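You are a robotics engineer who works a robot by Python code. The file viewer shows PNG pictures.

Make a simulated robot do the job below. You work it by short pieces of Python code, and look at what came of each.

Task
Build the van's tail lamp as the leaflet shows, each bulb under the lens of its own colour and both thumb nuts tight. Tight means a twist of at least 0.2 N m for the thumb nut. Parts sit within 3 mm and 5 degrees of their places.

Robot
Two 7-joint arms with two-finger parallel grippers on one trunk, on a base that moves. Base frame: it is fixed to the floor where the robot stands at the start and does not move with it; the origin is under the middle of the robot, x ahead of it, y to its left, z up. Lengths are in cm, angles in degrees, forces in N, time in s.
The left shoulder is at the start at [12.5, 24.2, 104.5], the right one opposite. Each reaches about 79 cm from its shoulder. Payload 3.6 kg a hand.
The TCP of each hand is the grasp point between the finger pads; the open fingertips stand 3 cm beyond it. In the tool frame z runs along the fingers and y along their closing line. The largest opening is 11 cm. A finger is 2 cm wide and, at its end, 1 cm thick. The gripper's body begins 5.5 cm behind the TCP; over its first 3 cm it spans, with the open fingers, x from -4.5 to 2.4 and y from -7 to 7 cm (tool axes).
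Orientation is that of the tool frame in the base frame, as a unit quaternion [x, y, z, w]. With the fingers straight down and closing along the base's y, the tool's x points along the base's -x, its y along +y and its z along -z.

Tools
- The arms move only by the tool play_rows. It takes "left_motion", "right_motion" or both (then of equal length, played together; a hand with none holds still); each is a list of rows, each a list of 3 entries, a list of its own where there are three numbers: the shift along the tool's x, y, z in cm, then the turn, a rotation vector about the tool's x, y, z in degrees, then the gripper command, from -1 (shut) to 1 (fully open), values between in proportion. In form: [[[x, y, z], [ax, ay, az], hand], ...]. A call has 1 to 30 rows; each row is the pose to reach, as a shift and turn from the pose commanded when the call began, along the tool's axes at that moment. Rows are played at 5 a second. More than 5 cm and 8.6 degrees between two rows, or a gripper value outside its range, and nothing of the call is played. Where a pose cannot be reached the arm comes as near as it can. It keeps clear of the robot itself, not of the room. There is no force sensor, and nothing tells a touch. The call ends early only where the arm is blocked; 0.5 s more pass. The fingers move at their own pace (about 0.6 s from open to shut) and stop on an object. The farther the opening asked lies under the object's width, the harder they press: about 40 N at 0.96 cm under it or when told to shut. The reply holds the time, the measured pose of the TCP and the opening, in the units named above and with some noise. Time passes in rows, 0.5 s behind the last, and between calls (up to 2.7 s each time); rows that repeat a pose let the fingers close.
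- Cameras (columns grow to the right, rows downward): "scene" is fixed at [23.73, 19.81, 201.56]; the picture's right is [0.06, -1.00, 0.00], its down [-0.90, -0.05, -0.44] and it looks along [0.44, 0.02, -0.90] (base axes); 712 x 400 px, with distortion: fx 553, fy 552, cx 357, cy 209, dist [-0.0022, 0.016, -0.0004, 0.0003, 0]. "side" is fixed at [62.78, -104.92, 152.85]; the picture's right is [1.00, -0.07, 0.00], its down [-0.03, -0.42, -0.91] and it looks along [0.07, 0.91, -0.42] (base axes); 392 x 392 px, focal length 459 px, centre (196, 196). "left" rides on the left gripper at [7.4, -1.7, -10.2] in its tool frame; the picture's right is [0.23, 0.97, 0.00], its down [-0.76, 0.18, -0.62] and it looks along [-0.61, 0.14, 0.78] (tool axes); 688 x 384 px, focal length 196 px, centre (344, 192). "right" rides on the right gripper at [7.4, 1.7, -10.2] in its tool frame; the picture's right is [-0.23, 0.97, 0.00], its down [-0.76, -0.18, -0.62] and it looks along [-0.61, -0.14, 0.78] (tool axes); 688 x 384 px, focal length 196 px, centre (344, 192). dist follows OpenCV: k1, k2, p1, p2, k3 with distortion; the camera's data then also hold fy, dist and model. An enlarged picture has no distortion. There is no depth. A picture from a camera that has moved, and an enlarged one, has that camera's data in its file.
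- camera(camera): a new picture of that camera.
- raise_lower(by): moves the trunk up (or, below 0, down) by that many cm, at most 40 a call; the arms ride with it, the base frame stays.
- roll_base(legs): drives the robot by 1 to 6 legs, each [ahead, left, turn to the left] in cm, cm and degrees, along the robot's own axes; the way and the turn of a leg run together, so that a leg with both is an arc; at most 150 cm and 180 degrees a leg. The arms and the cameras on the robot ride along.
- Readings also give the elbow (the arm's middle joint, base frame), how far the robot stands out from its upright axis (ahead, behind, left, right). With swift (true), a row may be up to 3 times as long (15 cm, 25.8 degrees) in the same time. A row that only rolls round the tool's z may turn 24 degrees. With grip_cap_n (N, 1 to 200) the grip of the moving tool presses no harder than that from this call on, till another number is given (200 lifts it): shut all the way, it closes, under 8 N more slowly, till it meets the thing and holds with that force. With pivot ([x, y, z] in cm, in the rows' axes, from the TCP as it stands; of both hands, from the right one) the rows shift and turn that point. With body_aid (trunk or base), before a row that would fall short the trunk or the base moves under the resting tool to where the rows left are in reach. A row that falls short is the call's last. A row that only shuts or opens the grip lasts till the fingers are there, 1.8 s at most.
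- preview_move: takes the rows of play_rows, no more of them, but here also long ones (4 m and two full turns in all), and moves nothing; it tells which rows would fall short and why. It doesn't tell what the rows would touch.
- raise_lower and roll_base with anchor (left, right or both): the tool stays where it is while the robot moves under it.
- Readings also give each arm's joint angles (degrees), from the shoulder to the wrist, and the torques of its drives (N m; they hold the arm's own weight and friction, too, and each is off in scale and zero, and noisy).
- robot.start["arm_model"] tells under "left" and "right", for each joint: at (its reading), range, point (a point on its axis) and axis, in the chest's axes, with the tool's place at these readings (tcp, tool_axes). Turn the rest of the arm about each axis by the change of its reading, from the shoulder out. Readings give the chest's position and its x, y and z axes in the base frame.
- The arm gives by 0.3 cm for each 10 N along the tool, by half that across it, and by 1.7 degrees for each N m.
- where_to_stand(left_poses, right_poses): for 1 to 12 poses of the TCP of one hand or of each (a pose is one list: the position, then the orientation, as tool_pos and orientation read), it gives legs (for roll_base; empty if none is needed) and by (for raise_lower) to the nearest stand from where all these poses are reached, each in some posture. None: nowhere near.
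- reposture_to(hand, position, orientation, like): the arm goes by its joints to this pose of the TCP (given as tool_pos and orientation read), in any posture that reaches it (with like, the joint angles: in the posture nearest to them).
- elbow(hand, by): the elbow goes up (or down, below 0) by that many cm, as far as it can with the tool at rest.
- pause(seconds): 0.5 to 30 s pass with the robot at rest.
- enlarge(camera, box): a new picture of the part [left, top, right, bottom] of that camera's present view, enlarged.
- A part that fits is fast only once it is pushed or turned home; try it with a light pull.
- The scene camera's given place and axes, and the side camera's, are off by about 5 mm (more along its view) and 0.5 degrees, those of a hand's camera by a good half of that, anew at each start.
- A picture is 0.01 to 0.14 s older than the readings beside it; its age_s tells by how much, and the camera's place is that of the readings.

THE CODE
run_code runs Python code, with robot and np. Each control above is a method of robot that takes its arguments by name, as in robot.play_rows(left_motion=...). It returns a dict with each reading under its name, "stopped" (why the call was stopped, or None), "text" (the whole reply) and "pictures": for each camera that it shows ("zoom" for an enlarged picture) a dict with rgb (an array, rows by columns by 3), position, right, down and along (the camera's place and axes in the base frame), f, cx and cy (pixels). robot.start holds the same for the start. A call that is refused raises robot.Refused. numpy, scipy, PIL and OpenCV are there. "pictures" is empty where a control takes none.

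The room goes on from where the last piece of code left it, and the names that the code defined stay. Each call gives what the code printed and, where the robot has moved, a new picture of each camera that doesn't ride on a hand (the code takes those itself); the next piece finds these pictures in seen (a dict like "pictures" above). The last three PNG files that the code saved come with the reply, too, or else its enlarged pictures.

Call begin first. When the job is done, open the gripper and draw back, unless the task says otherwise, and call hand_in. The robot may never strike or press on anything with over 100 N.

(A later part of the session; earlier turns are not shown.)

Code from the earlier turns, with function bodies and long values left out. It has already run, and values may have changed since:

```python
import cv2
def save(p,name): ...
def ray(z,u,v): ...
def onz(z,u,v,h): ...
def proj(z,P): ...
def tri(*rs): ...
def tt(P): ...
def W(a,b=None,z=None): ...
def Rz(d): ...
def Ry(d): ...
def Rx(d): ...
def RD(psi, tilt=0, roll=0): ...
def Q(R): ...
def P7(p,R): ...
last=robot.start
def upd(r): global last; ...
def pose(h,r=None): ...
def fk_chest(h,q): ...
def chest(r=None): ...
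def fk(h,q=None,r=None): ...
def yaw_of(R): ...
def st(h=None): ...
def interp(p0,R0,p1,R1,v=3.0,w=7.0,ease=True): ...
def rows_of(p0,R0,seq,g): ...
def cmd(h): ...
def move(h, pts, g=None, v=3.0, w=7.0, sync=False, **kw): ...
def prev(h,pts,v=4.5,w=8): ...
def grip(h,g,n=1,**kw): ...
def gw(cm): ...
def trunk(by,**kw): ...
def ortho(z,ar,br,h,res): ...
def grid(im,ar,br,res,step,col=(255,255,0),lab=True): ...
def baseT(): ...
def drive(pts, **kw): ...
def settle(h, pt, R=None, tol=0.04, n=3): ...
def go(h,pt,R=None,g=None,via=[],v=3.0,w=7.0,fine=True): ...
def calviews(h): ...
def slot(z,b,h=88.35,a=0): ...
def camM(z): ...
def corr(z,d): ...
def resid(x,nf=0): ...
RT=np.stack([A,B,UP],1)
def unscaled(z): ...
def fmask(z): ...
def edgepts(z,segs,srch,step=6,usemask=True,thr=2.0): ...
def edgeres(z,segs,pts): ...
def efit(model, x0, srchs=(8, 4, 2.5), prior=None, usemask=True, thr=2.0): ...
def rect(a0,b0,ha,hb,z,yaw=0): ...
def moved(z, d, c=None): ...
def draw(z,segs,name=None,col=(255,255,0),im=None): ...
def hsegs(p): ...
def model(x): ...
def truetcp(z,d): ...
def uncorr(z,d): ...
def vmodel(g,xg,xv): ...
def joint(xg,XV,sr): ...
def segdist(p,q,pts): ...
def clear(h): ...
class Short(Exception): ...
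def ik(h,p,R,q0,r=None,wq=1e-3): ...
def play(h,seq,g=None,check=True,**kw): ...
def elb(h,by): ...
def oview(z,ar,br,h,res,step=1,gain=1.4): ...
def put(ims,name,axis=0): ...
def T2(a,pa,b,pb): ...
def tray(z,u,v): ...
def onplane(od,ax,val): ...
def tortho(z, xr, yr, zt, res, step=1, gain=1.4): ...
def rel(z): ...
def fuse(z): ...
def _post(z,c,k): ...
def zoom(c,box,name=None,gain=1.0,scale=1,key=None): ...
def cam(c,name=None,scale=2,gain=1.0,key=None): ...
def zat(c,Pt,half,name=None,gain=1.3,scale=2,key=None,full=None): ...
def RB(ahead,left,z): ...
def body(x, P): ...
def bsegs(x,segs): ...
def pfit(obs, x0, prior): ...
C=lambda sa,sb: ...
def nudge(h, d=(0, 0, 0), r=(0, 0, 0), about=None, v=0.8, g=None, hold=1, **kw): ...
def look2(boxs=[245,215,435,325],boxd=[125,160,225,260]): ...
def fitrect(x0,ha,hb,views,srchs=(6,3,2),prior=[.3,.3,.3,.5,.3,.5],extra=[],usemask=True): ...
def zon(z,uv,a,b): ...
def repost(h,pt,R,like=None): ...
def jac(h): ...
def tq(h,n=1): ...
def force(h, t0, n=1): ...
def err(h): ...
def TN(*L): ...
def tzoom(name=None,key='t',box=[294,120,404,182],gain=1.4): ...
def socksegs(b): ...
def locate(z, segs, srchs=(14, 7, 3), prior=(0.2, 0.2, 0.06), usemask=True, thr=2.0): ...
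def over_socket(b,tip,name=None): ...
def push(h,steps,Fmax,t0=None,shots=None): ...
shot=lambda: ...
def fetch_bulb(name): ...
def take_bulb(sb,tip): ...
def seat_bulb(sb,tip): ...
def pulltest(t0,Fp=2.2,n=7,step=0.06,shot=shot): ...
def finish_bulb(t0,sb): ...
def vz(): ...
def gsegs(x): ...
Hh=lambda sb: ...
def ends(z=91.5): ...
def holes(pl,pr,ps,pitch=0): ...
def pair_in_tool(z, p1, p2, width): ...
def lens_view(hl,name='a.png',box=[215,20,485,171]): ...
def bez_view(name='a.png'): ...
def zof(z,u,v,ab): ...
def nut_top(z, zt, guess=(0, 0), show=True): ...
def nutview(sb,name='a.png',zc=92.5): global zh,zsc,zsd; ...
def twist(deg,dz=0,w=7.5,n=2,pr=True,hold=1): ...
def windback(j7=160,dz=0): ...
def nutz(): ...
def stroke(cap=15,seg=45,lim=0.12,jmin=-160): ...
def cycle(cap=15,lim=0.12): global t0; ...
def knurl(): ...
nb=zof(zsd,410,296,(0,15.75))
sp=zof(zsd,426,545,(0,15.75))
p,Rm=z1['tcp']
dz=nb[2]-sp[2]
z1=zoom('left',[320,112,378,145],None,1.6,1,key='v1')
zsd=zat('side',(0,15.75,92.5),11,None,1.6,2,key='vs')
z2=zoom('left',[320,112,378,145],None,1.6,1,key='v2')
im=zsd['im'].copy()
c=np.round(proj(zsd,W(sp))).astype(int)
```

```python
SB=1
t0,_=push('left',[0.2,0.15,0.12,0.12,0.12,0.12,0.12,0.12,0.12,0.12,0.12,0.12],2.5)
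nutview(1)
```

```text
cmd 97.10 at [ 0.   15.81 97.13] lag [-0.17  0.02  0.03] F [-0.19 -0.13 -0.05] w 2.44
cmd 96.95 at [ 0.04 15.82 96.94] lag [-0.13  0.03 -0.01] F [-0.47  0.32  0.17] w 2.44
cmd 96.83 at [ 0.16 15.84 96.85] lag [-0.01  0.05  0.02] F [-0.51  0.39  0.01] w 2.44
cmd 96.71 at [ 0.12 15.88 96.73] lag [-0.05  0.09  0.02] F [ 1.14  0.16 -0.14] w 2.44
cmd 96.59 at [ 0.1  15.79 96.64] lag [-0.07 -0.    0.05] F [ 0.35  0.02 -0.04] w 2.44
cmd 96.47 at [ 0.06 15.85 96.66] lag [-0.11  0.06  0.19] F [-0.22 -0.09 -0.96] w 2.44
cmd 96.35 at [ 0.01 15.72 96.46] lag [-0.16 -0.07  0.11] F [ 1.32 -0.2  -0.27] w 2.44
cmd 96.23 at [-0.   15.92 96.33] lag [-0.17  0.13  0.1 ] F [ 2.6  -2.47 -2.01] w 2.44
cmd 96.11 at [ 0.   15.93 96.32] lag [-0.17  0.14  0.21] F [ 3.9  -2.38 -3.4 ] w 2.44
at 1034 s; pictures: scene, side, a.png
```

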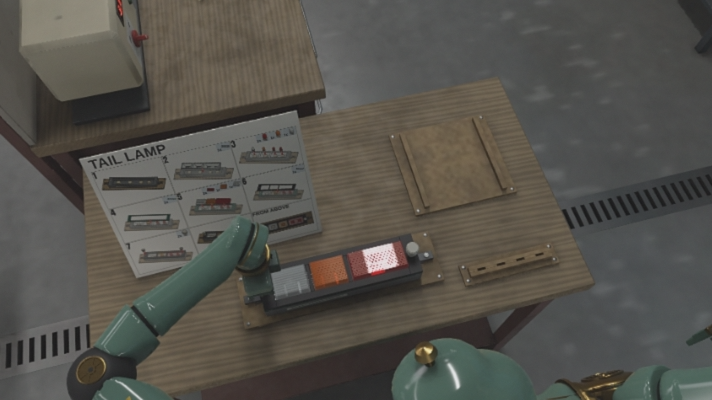

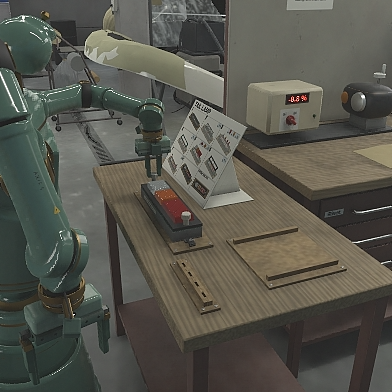

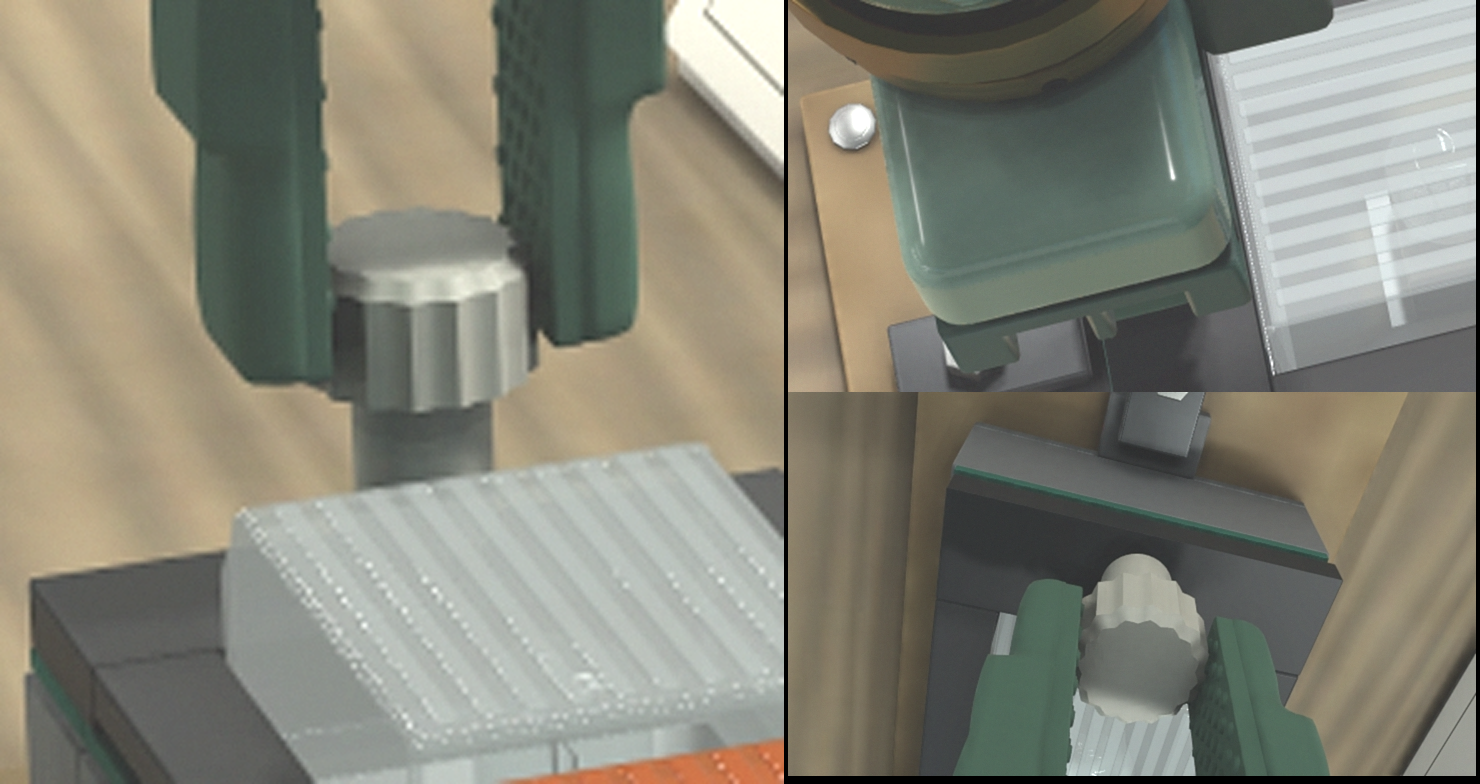

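```python
nudge('left',(-0.08,0.06,-0.08),v=0.2)
def nut_h():
    z=zat('side',(0,15.75,93.5),10,None,1.4,1,key='vs'); return z['im']
ims=[nut_h()]
for i in range(6):
    ok,t7=twist(47,-0.013)
    if i==3: ims.append(nut_h())
    if not ok or abs(t7-t0[6])>0.2: break
ims.append(nut_h()); put(ims,'b.png',1)
nutview(1)
```

```text
j7 72.0 at [-0.03 15.93 96.31] cmdz 96.02 t7 0.000 lag 0.27 F [ 2.26 -2.8  -4.5 ] w 2.44
j7 26.3 at [-0.02 15.95 96.3 ] cmdz 96.00 t7 0.050 lag 0.04 F [ 2.59 -2.9  -4.51] w 2.44
j7 -18.9 at [-0.01 15.96 96.28] cmdz 95.99 t7 -0.020 lag 0.36 F [ 2.32 -1.79 -3.94] w 2.44
j7 -64.8 at [-0.07 15.88 96.32] cmdz 95.98 t7 -0.025 lag 0.17 F [ 2.48 -2.63 -3.96] w 2.44
j7 -110.8 at [-0.08 15.88 96.31] cmdz 95.96 t7 -0.025 lag -0.04 F [-0.75 -0.33 -2.78] w 2.44
j7 -157.1 at [-0.07 15.88 96.29] cmdz 95.95 t7 -0.010 lag -0.01 F [ 0.   -0.82 -3.76] w 2.44
at 1048 s; pictures: scene, side, b.png, a.png
```

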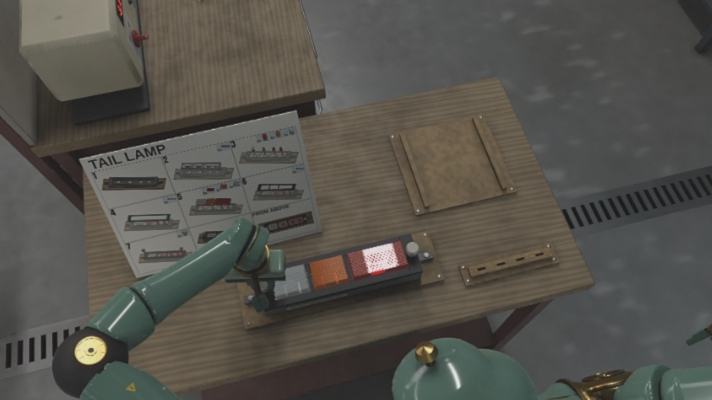

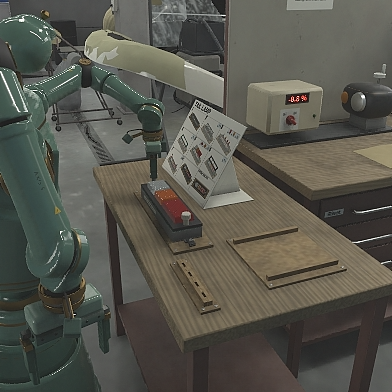

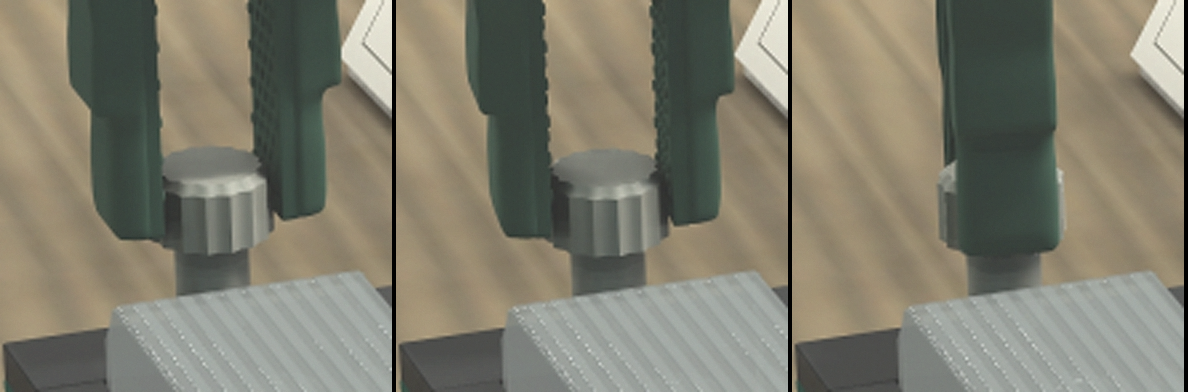

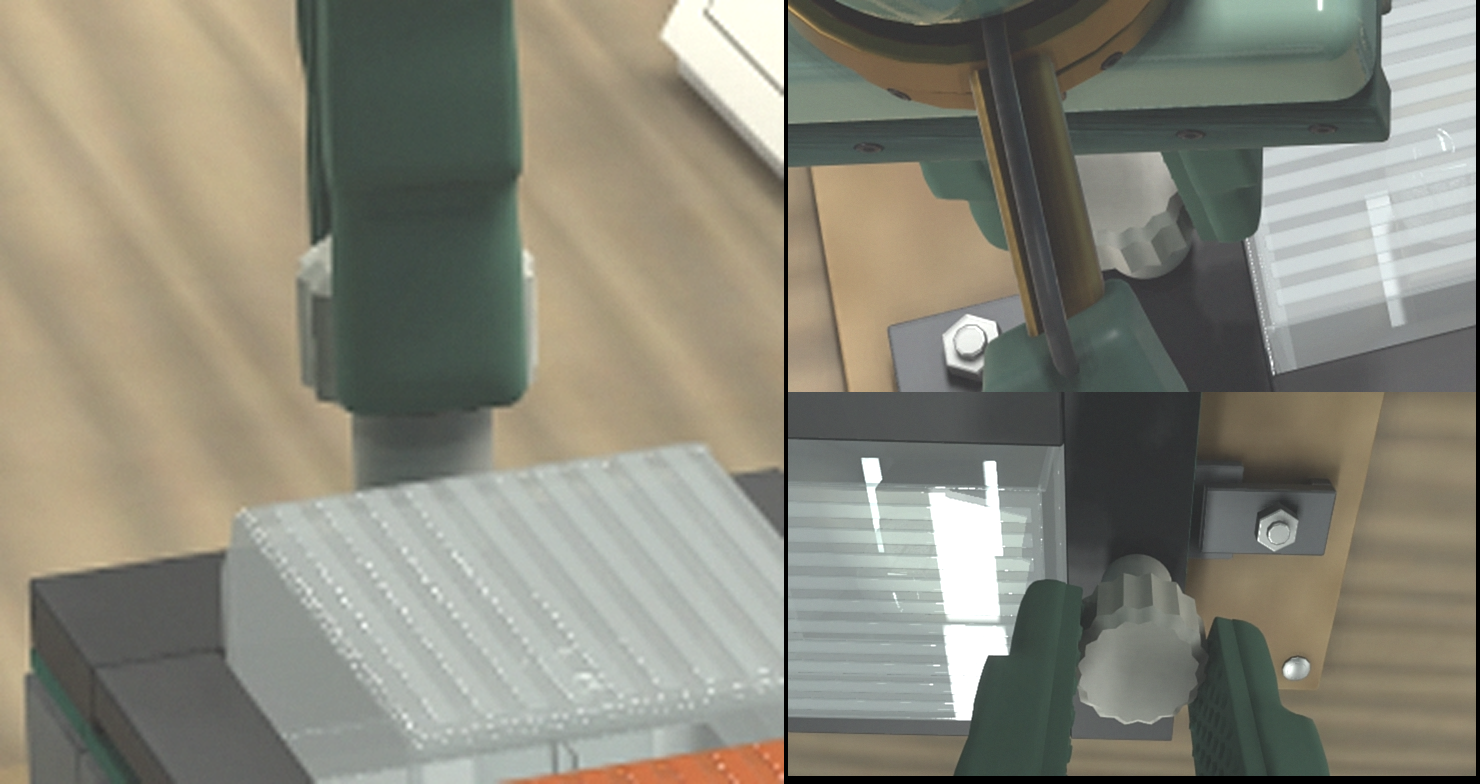

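```python
nudge('left',(-0.05,0,0.15),v=0.2)
ims=[]
def cycle2(cap=20,lim=0.09):
    global t0
    windback(165); ims.append(nut_h())
    t0=tq('left',3); print('t7 free %.3f'%t0[6],'cmd',tt(cmd('left')[0]))
    grip('left',-1,5,grip_cap_n=cap)
    while last['left_joint angles'][6]-45>-168:
        ok,t7=twist(45,-0.0125)
        if not ok or t7<-lim: return True
    return False
for k in range(3):
    hit=cycle2()
    if hit: break
print(hit); put(ims,'b.png',1); nutview(1)
```

```text
left T [-0.04 15.85 96.15] yaw -49.4 z [-0. -0. -1.] w 3.76 q [93.0, 48.7, -89.4, 107.4, -128.1, 106.3, 155.7] elb [-17.57  38.87 116.48]
t7 free -0.027 cmd [ 0.04 15.85 96.1 ]
j7 112.6 at [-0.01 15.89 96.17] cmdz 96.09 t7 0.060 lag 0.27 F [ 2.78 -0.95  0.17] w 2.47
j7 69.3 at [-0.   15.89 96.16] cmdz 96.08 t7 0.000 lag 0.10 F [ 3.18 -1.59 -0.45] w 2.47
j7 26.1 at [-0.01 15.89 96.15] cmdz 96.06 t7 0.030 lag -0.17 F [-1.19 -0.41 -1.5 ] w 2.47
j7 -17.5 at [-0.03 15.88 96.14] cmdz 96.05 t7 0.005 lag -0.10 F [-1.83 -3.   -0.48] w 2.47
j7 -61.6 at [-0.17 15.93 96.08] cmdz 96.04 t7 0.010 lag -0.30 F [-0.25 -0.09  0.12] w 2.47
j7 -105.2 at [-0.17 15.93 96.07] cmdz 96.03 t7 0.005 lag 0.10 F [-0.54  0.46 -0.44] w 2.47
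j7 -149.9 at [-0.15 15.94 96.06] cmdz 96.01 t7 0.040 lag 0.17 F [ 5.31 -0.72  0.48] w 2.47
left T [-0.18 15.87 96.13] yaw -49.3 z [-0.01  0.   -1.  ] w 3.68 q [93.0, 48.6, -88.6, 107.4, -128.4, 107.6, 155.2] elb [-17.59  39.11 116.38]
t7 free 0.010 cmd [ 0.04 15.85 96.01]
j7 112.9 at [-0.19 15.91 96.17] cmdz 96.00 t7 0.040 lag 0.26 F [ 1.95 -1.51 -1.41] w 2.46
j7 69.7 at [-0.19 15.91 96.16] cmdz 95.99 t7 0.045 lag 0.25 F [ 2.35 -1.75 -1.79] w 2.45
j7 25.9 at [-0.2  15.9  96.15] cmdz 95.98 t7 0.030 lag -0.27 F [-1.97 -0.35 -0.81] w 2.45
j7 -17.3 at [-0.2  15.9  96.14] cmdz 95.96 t7 0.020 lag -0.06 F [-1.01 -0.41 -1.46] w 2.45
j7 -61.2 at [-0.03 15.86 96.07] cmdz 95.95 t7 0.030 lag 0.17 F [-1.09 -0.56 -1.62] w 2.45
j7 -105.6 at [-0.03 15.85 96.06] cmdz 95.94 t7 0.015 lag -0.00 F [-1.4  -3.15 -2.3 ] w 2.45
j7 -149.5 at [-0.04 15.85 96.05] cmdz 95.93 t7 0.000 lag -0.04 F [-1.02  0.73  0.44] w 2.45
left T [-0.02 15.93 96.08] yaw -49.8 z [-0. -0. -1.] w 3.75 q [92.9, 48.6, -88.5, 107.3, -128.4, 107.5, 154.7] elb [-17.38  39.26 115.87]
t7 free -0.023 cmd [ 0.04 15.85 95.93]
j7 112.4 at [-0.14 15.82 96.07] cmdz 95.91 t7 0.020 lag -0.16 F [-1.79  3.82  0.17] w 2.44
j7 69.3 at [-0.17 15.84 96.06] cmdz 95.90 t7 0.040 lag -0.11 F [-1.81  0.48  0.88] w 2.44
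j7 26.1 at [-0.12 15.96 96.07] cmdz 95.89 t7 0.020 lag -0.10 F [ 3.44 -1.36 -0.84] w 2.44
j7 -17.7 at [-0.09 16.   96.06] cmdz 95.88 t7 0.040 lag -0.02 F [ 3.4  -1.58 -0.85] w 2.44
j7 -61.4 at [-0.19 15.87 96.01] cmdz 95.86 t7 0.065 lag 0.16 F [ 4.5  -1.2  -0.98] w 2.44
j7 -105.8 at [-0.16 15.86 96.  ] cmdz 95.85 t7 0.045 lag -0.01 F [0.25 0.6  0.26] w 2.44
j7 -150.4 at [-0.07 15.83 95.87] cmdz 95.84 t7 0.030 lag -0.10 F [-0.45  0.68  0.17] w 2.44
False
at 1117 s; pictures: scene, side, b.png, a.png
```

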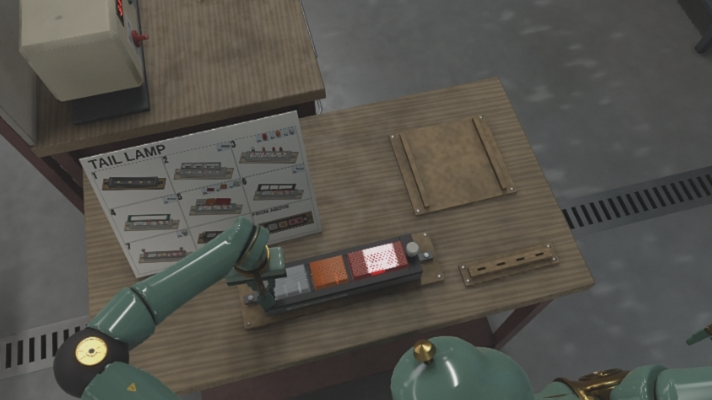

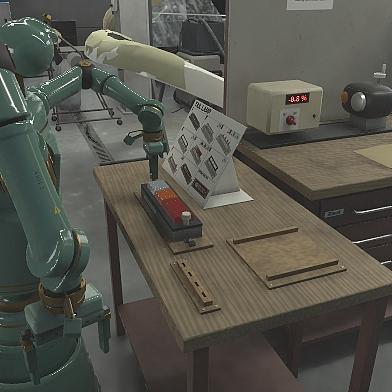

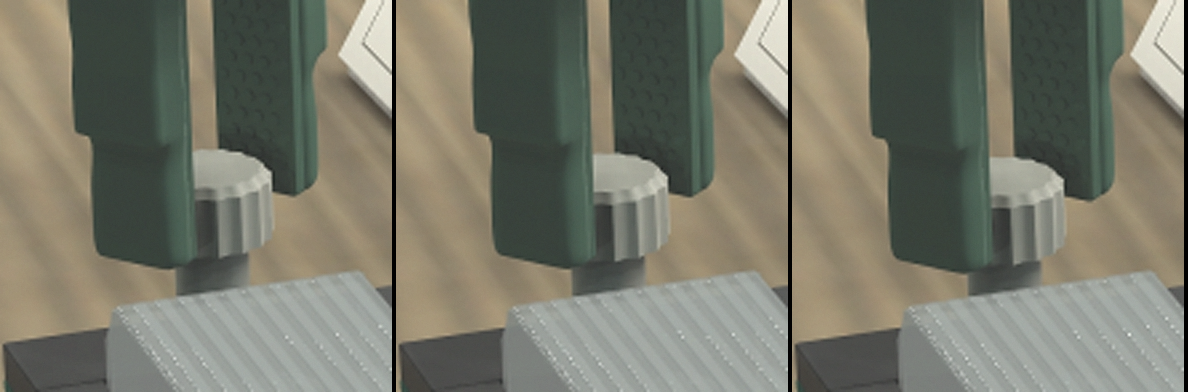

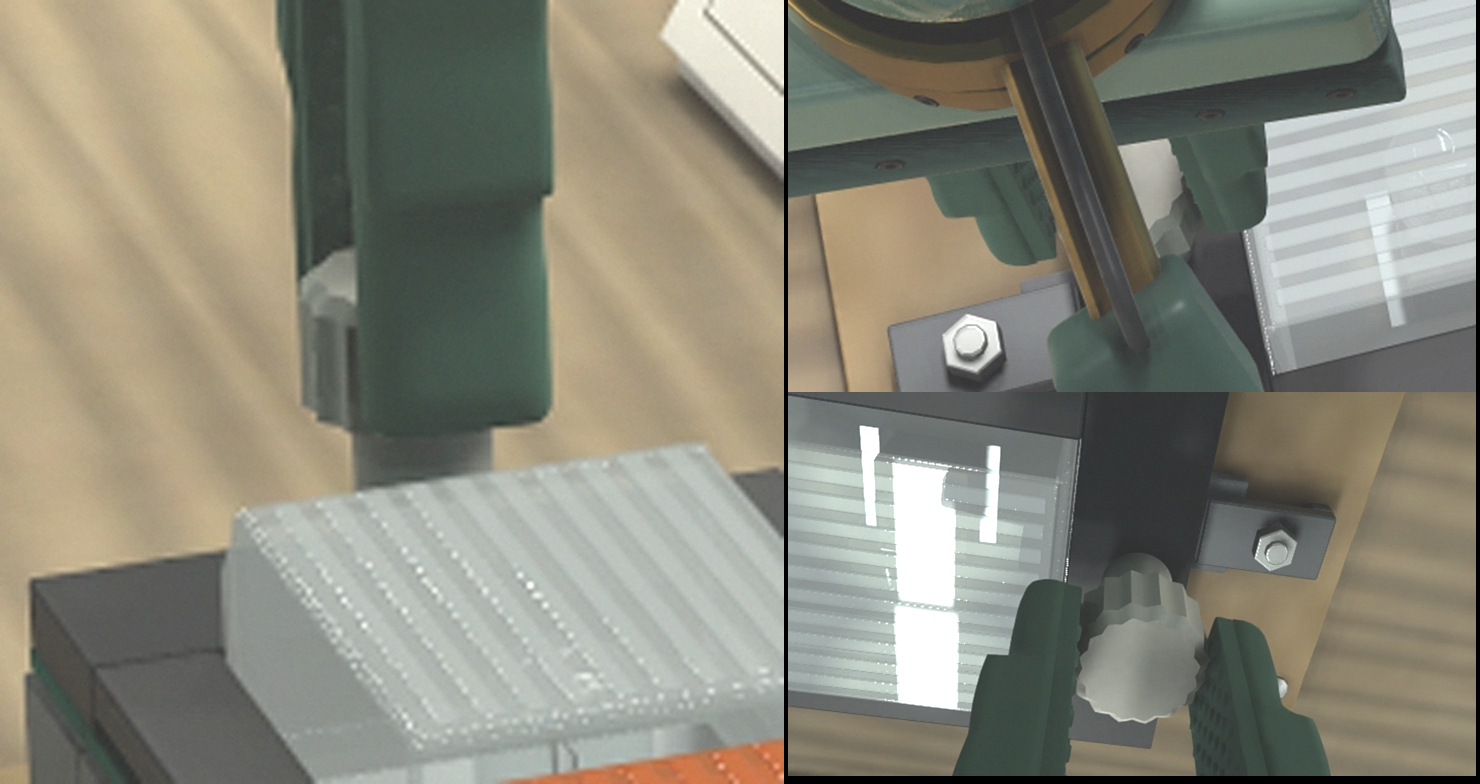

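```python
ims=[]; kn=[]
def cycle3(goal=-0.29):
    global t0
    windback(165); ims.append(nut_h())
    t0=tq('left',3); print('t7 free %.3f'%t0[6],'cmd',tt(cmd('left')[0]))
    grip('left',-1,6,grip_cap_n=40); t7=0; kn.append(knurl())
    while True:
        seg=30 if t7>-0.1 else 12
        if last['left_joint angles'][6]-seg<-166: return False
        ok,t7=twist(seg,-0.1*seg/360*0.7,w=7.5 if seg>20 else 4,n=3 if seg>20 else 4); kn.append(knurl())
        if not ok or t7<goal: return True
hit=cycle3(); print(hit)
put(kn[-6:],'b.png',1); nutview(1)
```

```text
left T [-0.18 15.78 96.11] yaw -49.4 z [-0.  0. -1.] w 3.68 q [94.1, 48.7, -89.8, 107.7, -127.7, 106.7, 156.0] elb [-17.31  38.97 116.52]
t7 free 0.017 cmd [ 0.04 15.85 95.84]
j7 127.5 at [ 0.03 15.91 95.96] cmdz 95.83 t7 0.033 lag 0.35 F [-2.51 -3.26 -0.52] w 2.43
j7 98.9 at [ 0.05 15.91 95.95] cmdz 95.83 t7 0.003 lag -0.01 F [-2.33 -4.13 -1.85] w 2.43
j7 69.7 at [ 0.06 15.89 95.94] cmdz 95.82 t7 -0.010 lag -0.16 F [-2.25 -3.78 -1.07] w 2.43
j7 41.0 at [ 0.06 15.89 95.93] cmdz 95.82 t7 0.023 lag 0.12 F [ 0.68 -4.54 -2.6 ] w 2.43
j7 12.0 at [ 0.05 15.89 95.92] cmdz 95.81 t7 0.040 lag -0.19 F [-1.88  0.96 -0.62] w 2.41
j7 -17.0 at [ 0.05 15.88 95.92] cmdz 95.80 t7 -0.027 lag 0.30 F [-1.32 -0.   -0.88] w 2.41
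j7 -45.9 at [-0.18 15.98 95.91] cmdz 95.80 t7 -0.027 lag 0.25 F [-1.24  0.06 -1.19] w 2.41
j7 -75.5 at [-0.19 15.98 95.91] cmdz 95.79 t7 -0.043 lag 0.16 F [-0.91 -0.28 -1.68] w 2.41
j7 -105.2 at [-0.19 15.98 95.9 ] cmdz 95.79 t7 -0.100 lag 0.15 F [ 2.77 -1.57 -2.7 ] w 2.41
j7 -134.7 at [-0.21 16.01 95.9 ] cmdz 95.78 t7 -0.140 lag 0.23 F [ 3.86 -2.   -3.26] w 2.41
j7 -146.7 at [-0.21 16.01 95.89] cmdz 95.78 t7 -0.133 lag 0.20 F [ 3.72 -5.69 -4.01] w 2.41
j7 -158.3 at [-0.22 16.01 95.89] cmdz 95.78 t7 -0.158 lag 0.23 F [ 2.33 -4.22 -3.63] w 2.41
False
at 1152 s; pictures: scene, side, b.png, a.png
```

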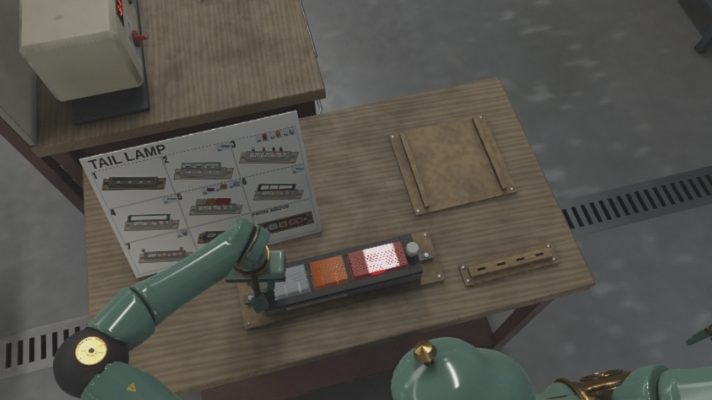

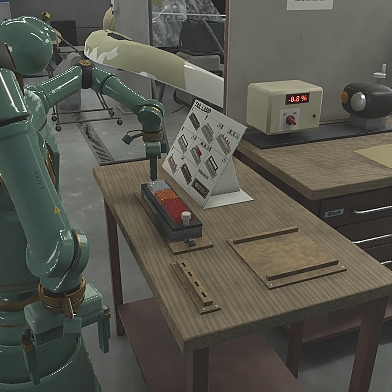

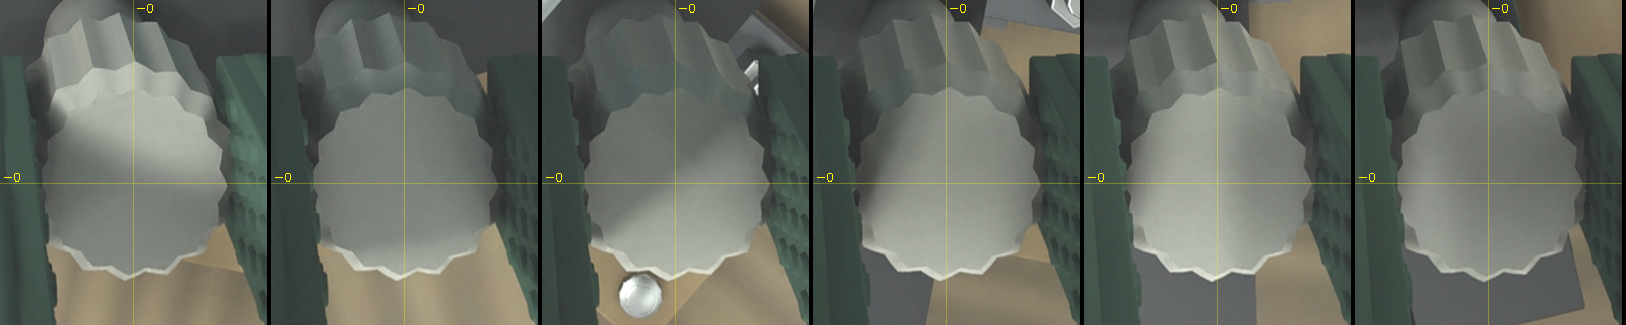

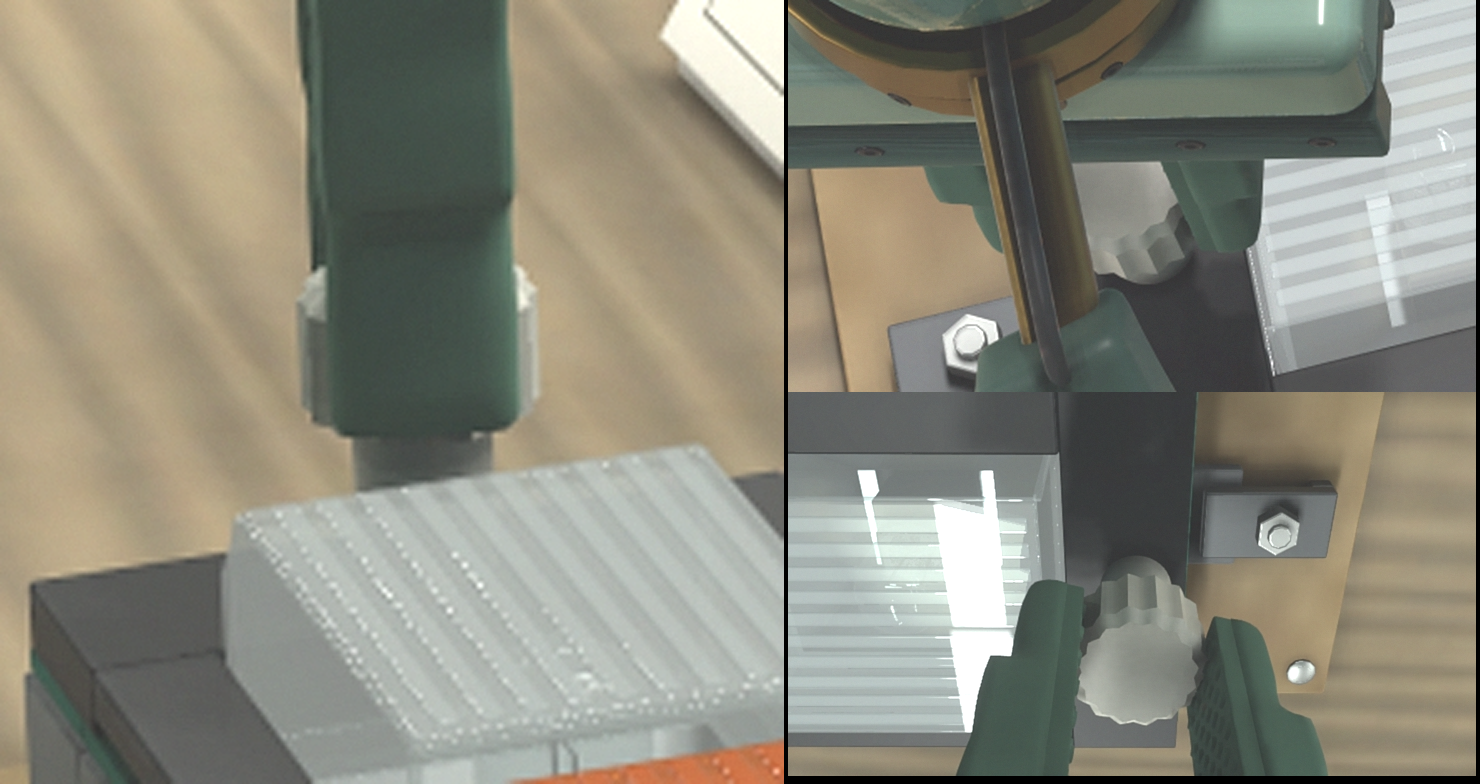

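```python
windback(last['left_joint angles'][6]+180); nudge('left',(-0.05,0.05,0.03),v=0.2)
t0=tq('left',6); print('t7 free %.3f'%t0[6],'cmd',tt(cmd('left')[0]))
grip('left',-1,6,grip_cap_n=40); kn=[knurl()]
for i in range(12):
    ok,t7=twist(10,-0.001,w=4,n=5); kn.append(knurl())
    if not ok or t7<-0.29: break
print('held t7 %.3f'%tq('left',6)[6])
put(kn[-6:],'b.png',1)
```

```text
left T [-0.12 15.91 95.96] yaw 166.6 z [-0. -0. -1.] w 3.7 q [107.1, 47.4, -107.1, 107.6, -115.4, 93.3, 17.8] elb [-16.88  38.46 121.22]
t7 free 0.027 cmd [-0.01 15.9  95.81]
j7 8.3 at [-0.16 15.94 95.93] cmdz 95.81 t7 -0.150 lag 0.14 F [-2.16  0.48  1.79] w 2.38
j7 -1.7 at [-0.2  16.07 96.01] cmdz 95.80 t7 -0.186 lag 0.12 F [ 1.97 -2.07 -1.6 ] w 2.38
j7 -11.3 at [-0.19 16.08 96.01] cmdz 95.80 t7 -0.174 lag 0.22 F [-2.1  -0.29 -0.71] w 2.38
j7 -20.9 at [-0.19 16.09 96.01] cmdz 95.80 t7 -0.212 lag 0.21 F [-2.84 -3.07 -1.07] w 2.38
j7 -29.9 at [-0.18 16.09 96.01] cmdz 95.80 t7 -0.228 lag 0.56 F [-1.56 -4.59 -2.38] w 2.38
j7 -39.8 at [-0.15 16.06 96.  ] cmdz 95.80 t7 -0.436 lag 0.66 F [ 2.29 -2.52 -2.63] w 2.43
held t7 -0.353
at 1181 s; pictures: scene, side, b.png
```

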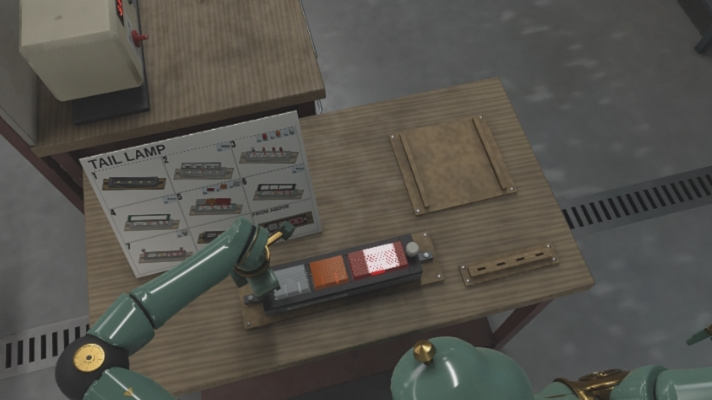

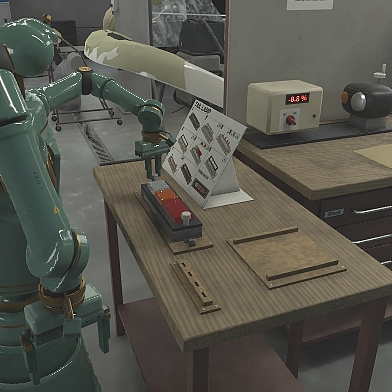

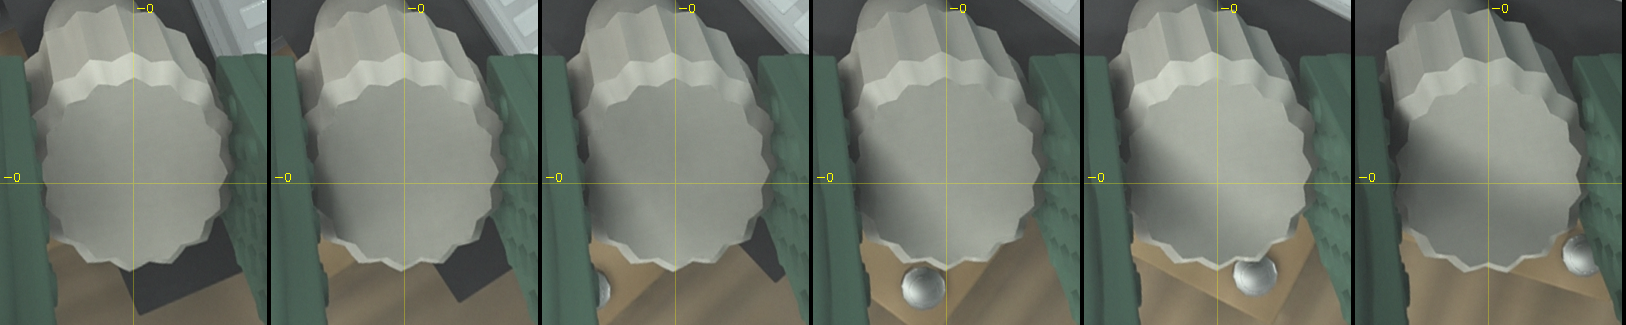

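```python
grip('left',gw(4.2),4); print('free t7 %.3f'%tq('left',4)[6])
nudge('left',(0,0,5),v=1.0); st('left')
zh=zoom('left',[288,100,404,200],None,1.5,1,key='vh')
go('left',(-0.12,-15.74,101),RD(113.8),v=3,fine=False)
go('left',(-0.12,-15.74,95.75),RD(113.8),v=0.8); grip('left',gw(3.6),3); st('left')
z=zoom('left',[274,130,424,214],None,1.3,2,key='nB'); put([nut_top(z,tt(z['tcp'][0])[2]-93.78),zh['im']],'a.png',1); print(tt(z['tcp'][0]))
```

```text
free t7 0.010
left T [ -0.    15.79 100.96] yaw 106.7 z [-0.  0. -1.] w 4.25 q [118.9, 46.5, -112.5, 107.9, -107.3, 94.3, -44.1] elb [-17.79  38.39 125.23]
left T [ -0.21 -15.7   95.94] yaw 113.7 z [ 0.  0. -1.] w 3.64 q [105.2, -6.7, -104.9, 72.2, -106.5, 92.3, -16.8] elb [ -9.46  11.07 121.09]
[ -0.19 -15.73  95.9 ]
at 1192 s; pictures: scene, side, a.png
```

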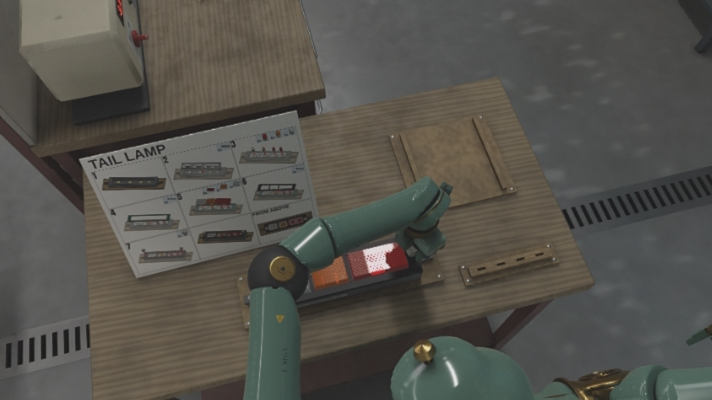

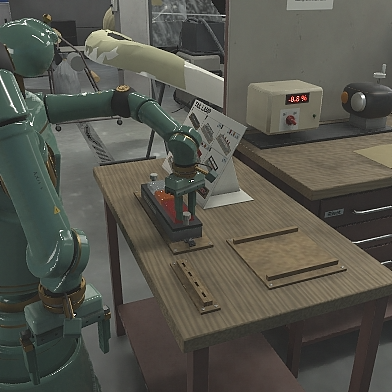

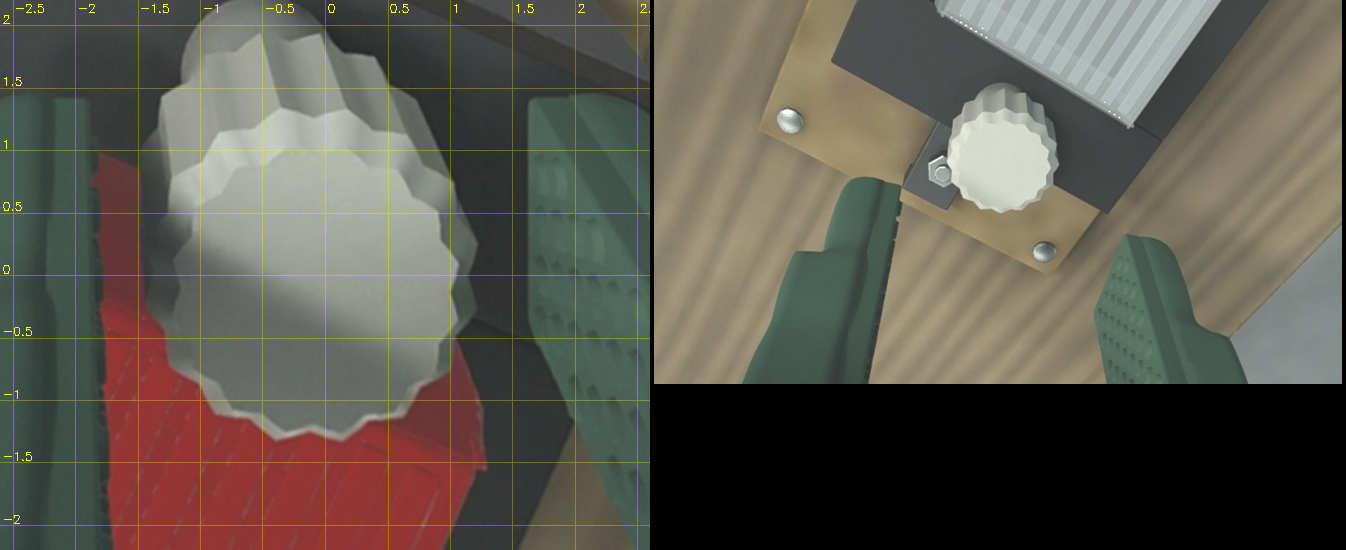

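```python
def side_knurl(sb):
    z=zat('side',(0,sb*15.75,93.1),7,None,1.0,1,key='sk'); im=z['im'].astype(float); im=np.clip(im*220/np.percentile(im[150:260,130:260],98),0,255).astype(np.uint8)
    return im[90:310,50:342]
nudge('left',(0.03,0.08,-0.05),v=0.2)
t0=tq('left',6); print('t7 free %.3f'%t0[6]); sk=[side_knurl(-1)]
grip('left',-1,6,grip_cap_n=40); print('gripped %.3f'%tq('left',4)[6],last['left_gripper_width']); sk.append(side_knurl(-1)); kn=[knurl()]
for i in range(8):
    ok,t7=twist(2.5,0,w=1.3,n=5); sk.append(side_knurl(-1)); kn.append(knurl())
    if not ok or t7<-0.33: break
def sheet(ims,nc,name):
    ims=list(ims)+[np.zeros_like(ims[0])]*(-len(ims)%nc); put([np.hstack(ims[i:i+nc]) for i in range(0,len(ims),nc)],name,0)
sheet(sk,2,'a.png'); sheet(kn,5,'b.png')
```

```text
t7 free 0.022
gripped 0.037 2.4
j7 -18.2 at [ -0.17 -15.66  95.85] cmdz 95.70 t7 -0.570 lag 1.25 F [-1.9  -2.43 -2.22] w 2.41
at 1201 s; pictures: scene, side, a.png, b.png
```

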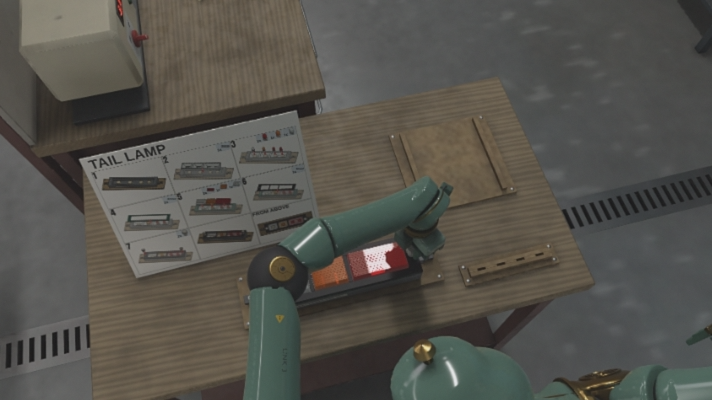

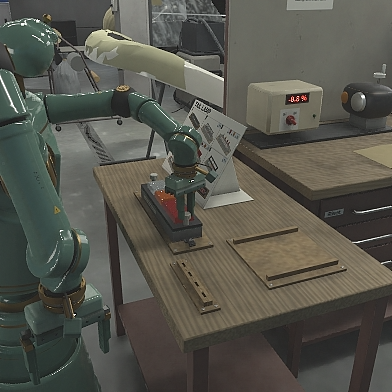

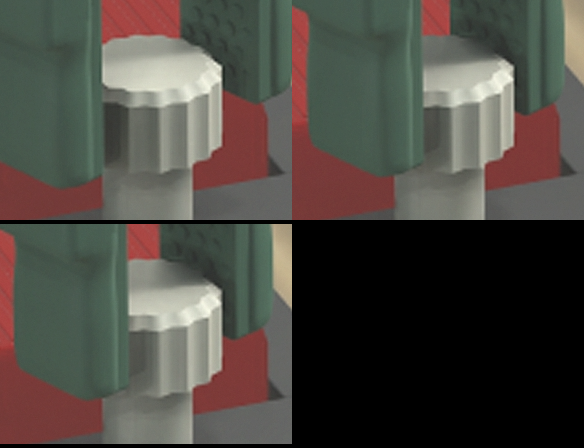

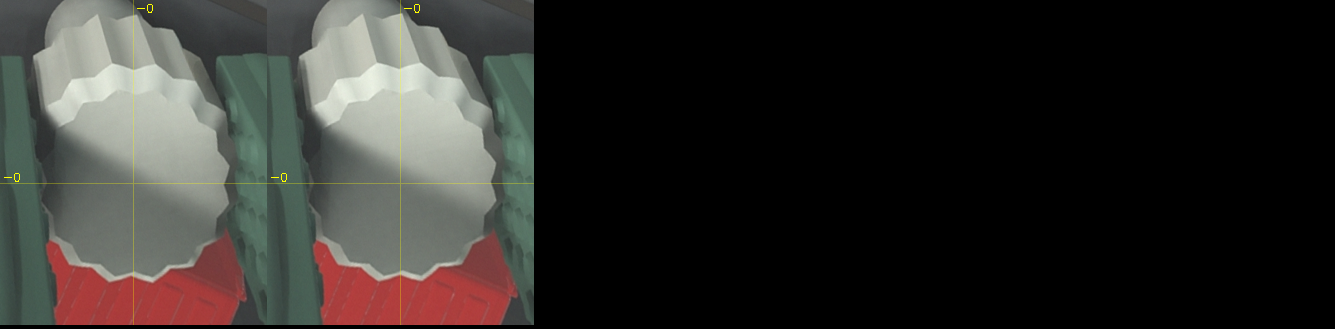

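```python
twist(-1.3,0,w=1.3,n=2)
grip('left',gw(4.2),4); skR=side_knurl(-1)
nudge('left',(0,0,5),v=1.0)
go('left',(-0.08,15.92,101),RD(106.7),v=3,fine=False)
go('left',(-0.1,15.95,95.8),RD(106.7),v=0.8); grip('left',gw(3.6),3); st('left')
z=zoom('left',[274,130,424,214],None,1.3,2,key='nB'); put([nut_top(z,tt(z['tcp'][0])[2]-93.8),skR],'a.png',1); print(tt(z['tcp'][0]))
```

```text
j7 -18.1 at [ -0.17 -15.66  95.85] cmdz 95.70 t7 -0.070 lag -0.05 F [-3.01 -0.53 -1.31] w 2.41
left T [ 0.02 15.98 95.72] yaw 106.9 z [ 0.01 -0.   -1.  ] w 3.58 q [112.5, 46.3, -114.0, 107.8, -110.9, 87.8, -39.9] elb [-17.    38.15 122.29]
[ 0.07 15.91 95.72]
at 1212 s; pictures: scene, side, a.png
```

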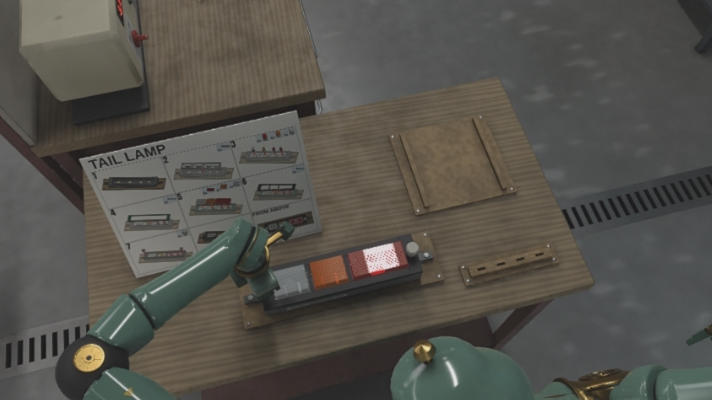

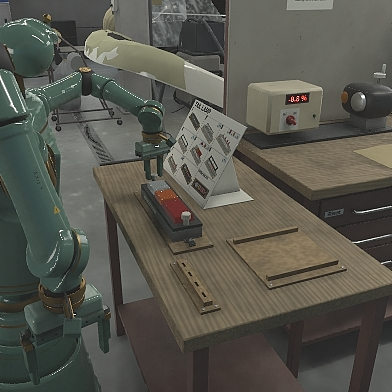

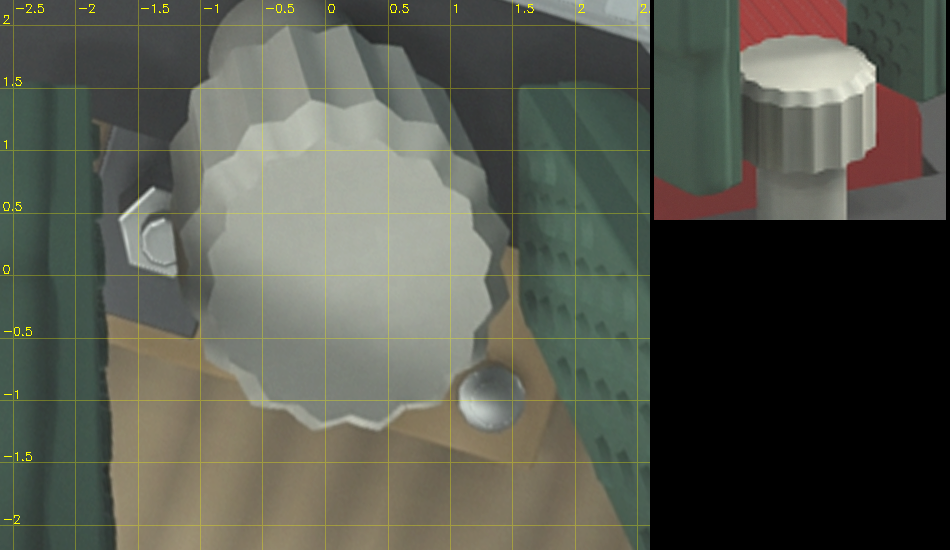

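```python
nudge('left',(-0.13,-0.03,0.03),v=0.2)
t0=tq('left',6); print('t7 free %.3f'%t0[6]); sk=[side_knurl(1)]
grip('left',-1,6,grip_cap_n=40); print('gripped %.3f'%tq('left',4)[6],last['left_gripper_width']); kn=[knurl()]; tot=0
for i in range(10):
    ok,t7=twist(0.8,0,w=1.3,n=5); kn.append(knurl()); tot+=0.8
    if not ok or t7<-0.3: break
twist(-0.8,0,w=1.3,n=2)
grip('left',gw(4.2),4); sk.append(side_knurl(1))
nudge('left',(0,0,5.5),v=1.0)
sheet(sk,2,'a.png'); sheet(kn,5,'b.png')
```

```text
t7 free 0.028
gripped 0.000 2.43
j7 -39.9 at [-0.18 16.08 95.66] cmdz 95.83 t7 -0.448 lag 0.65 F [-1.68 -0.57 -0.82] w 2.43
j7 -39.8 at [-0.18 16.08 95.66] cmdz 95.83 t7 -0.030 lag -0.05 F [-2.99  0.5   0.25] w 2.43
at 1225 s; pictures: scene, side, a.png, b.png
```

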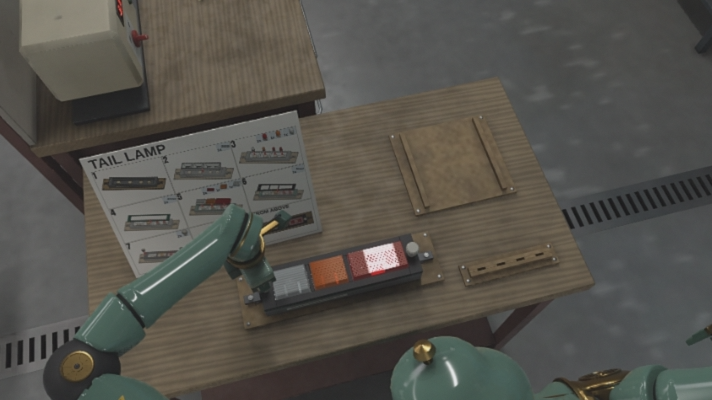

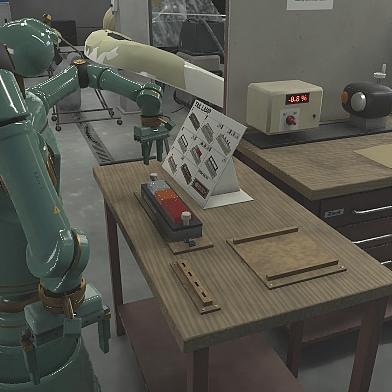

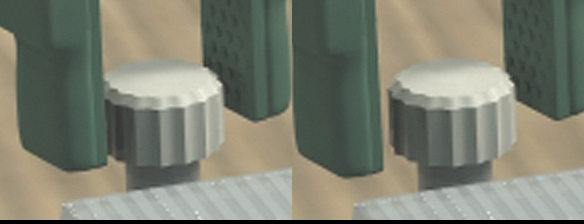

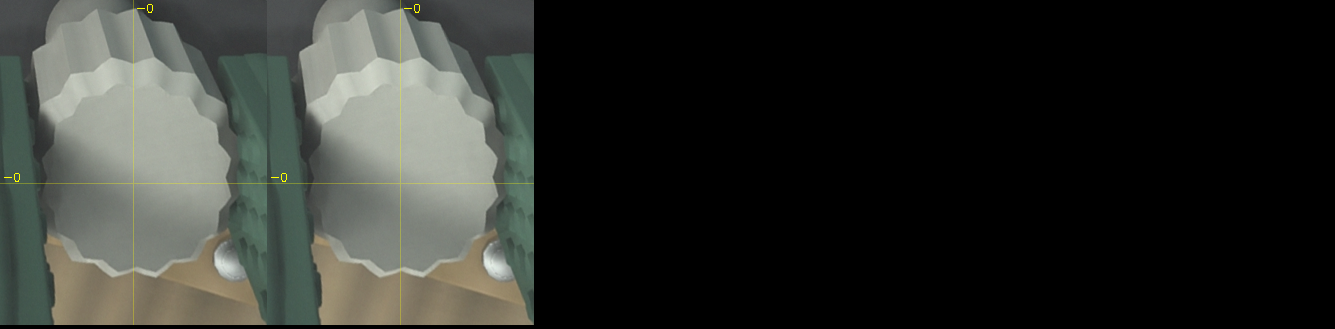

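```python
go('left',(-8,22,104),RD(106.7),g=1,v=2,fine=False)
go('left',(-22,42,104),RD(110),g=1,v=3,fine=False); grip('left',1,2,grip_cap_n=200); st('left')
zf=zat('scene',(2,0,90.5),112,'a.png',1.5,2,key='fin1')
zs=zat('side',(0,0,90),45,None,1.5,2,key='fin2')
zk=zat('scene',(19,22,98),135,'c.png',1.4,2,key='fin3')
put([zs['im']],'b.png',1)
print('nut tops',tt(tri(ray(zf,*proj(zf,W(0,15.74,93.8))),ray(zs,*proj(zs,W(0,15.74,93.8))))[0]))
print([np.round(proj(v,W(0,sb*15.74,93.8))) for v in (zf,zs) for sb in (1,-1)])
```

```text
left T [-22.06  42.11 103.68] yaw 110.3 z [ 0. -0. -1.] w 11.01 q [120.7, 113.9, -95.7, 129.5, -138.2, 135.9, -104.2] elb [-49.08  47.2  114.48]
nut tops [-0.01 15.74 93.79]
[array([247., 536.]), array([1188.,  307.]), array([268., 145.]), array([549., 486.])]
at 1229 s; pictures: scene, side, a.png, c.png, b.png
```

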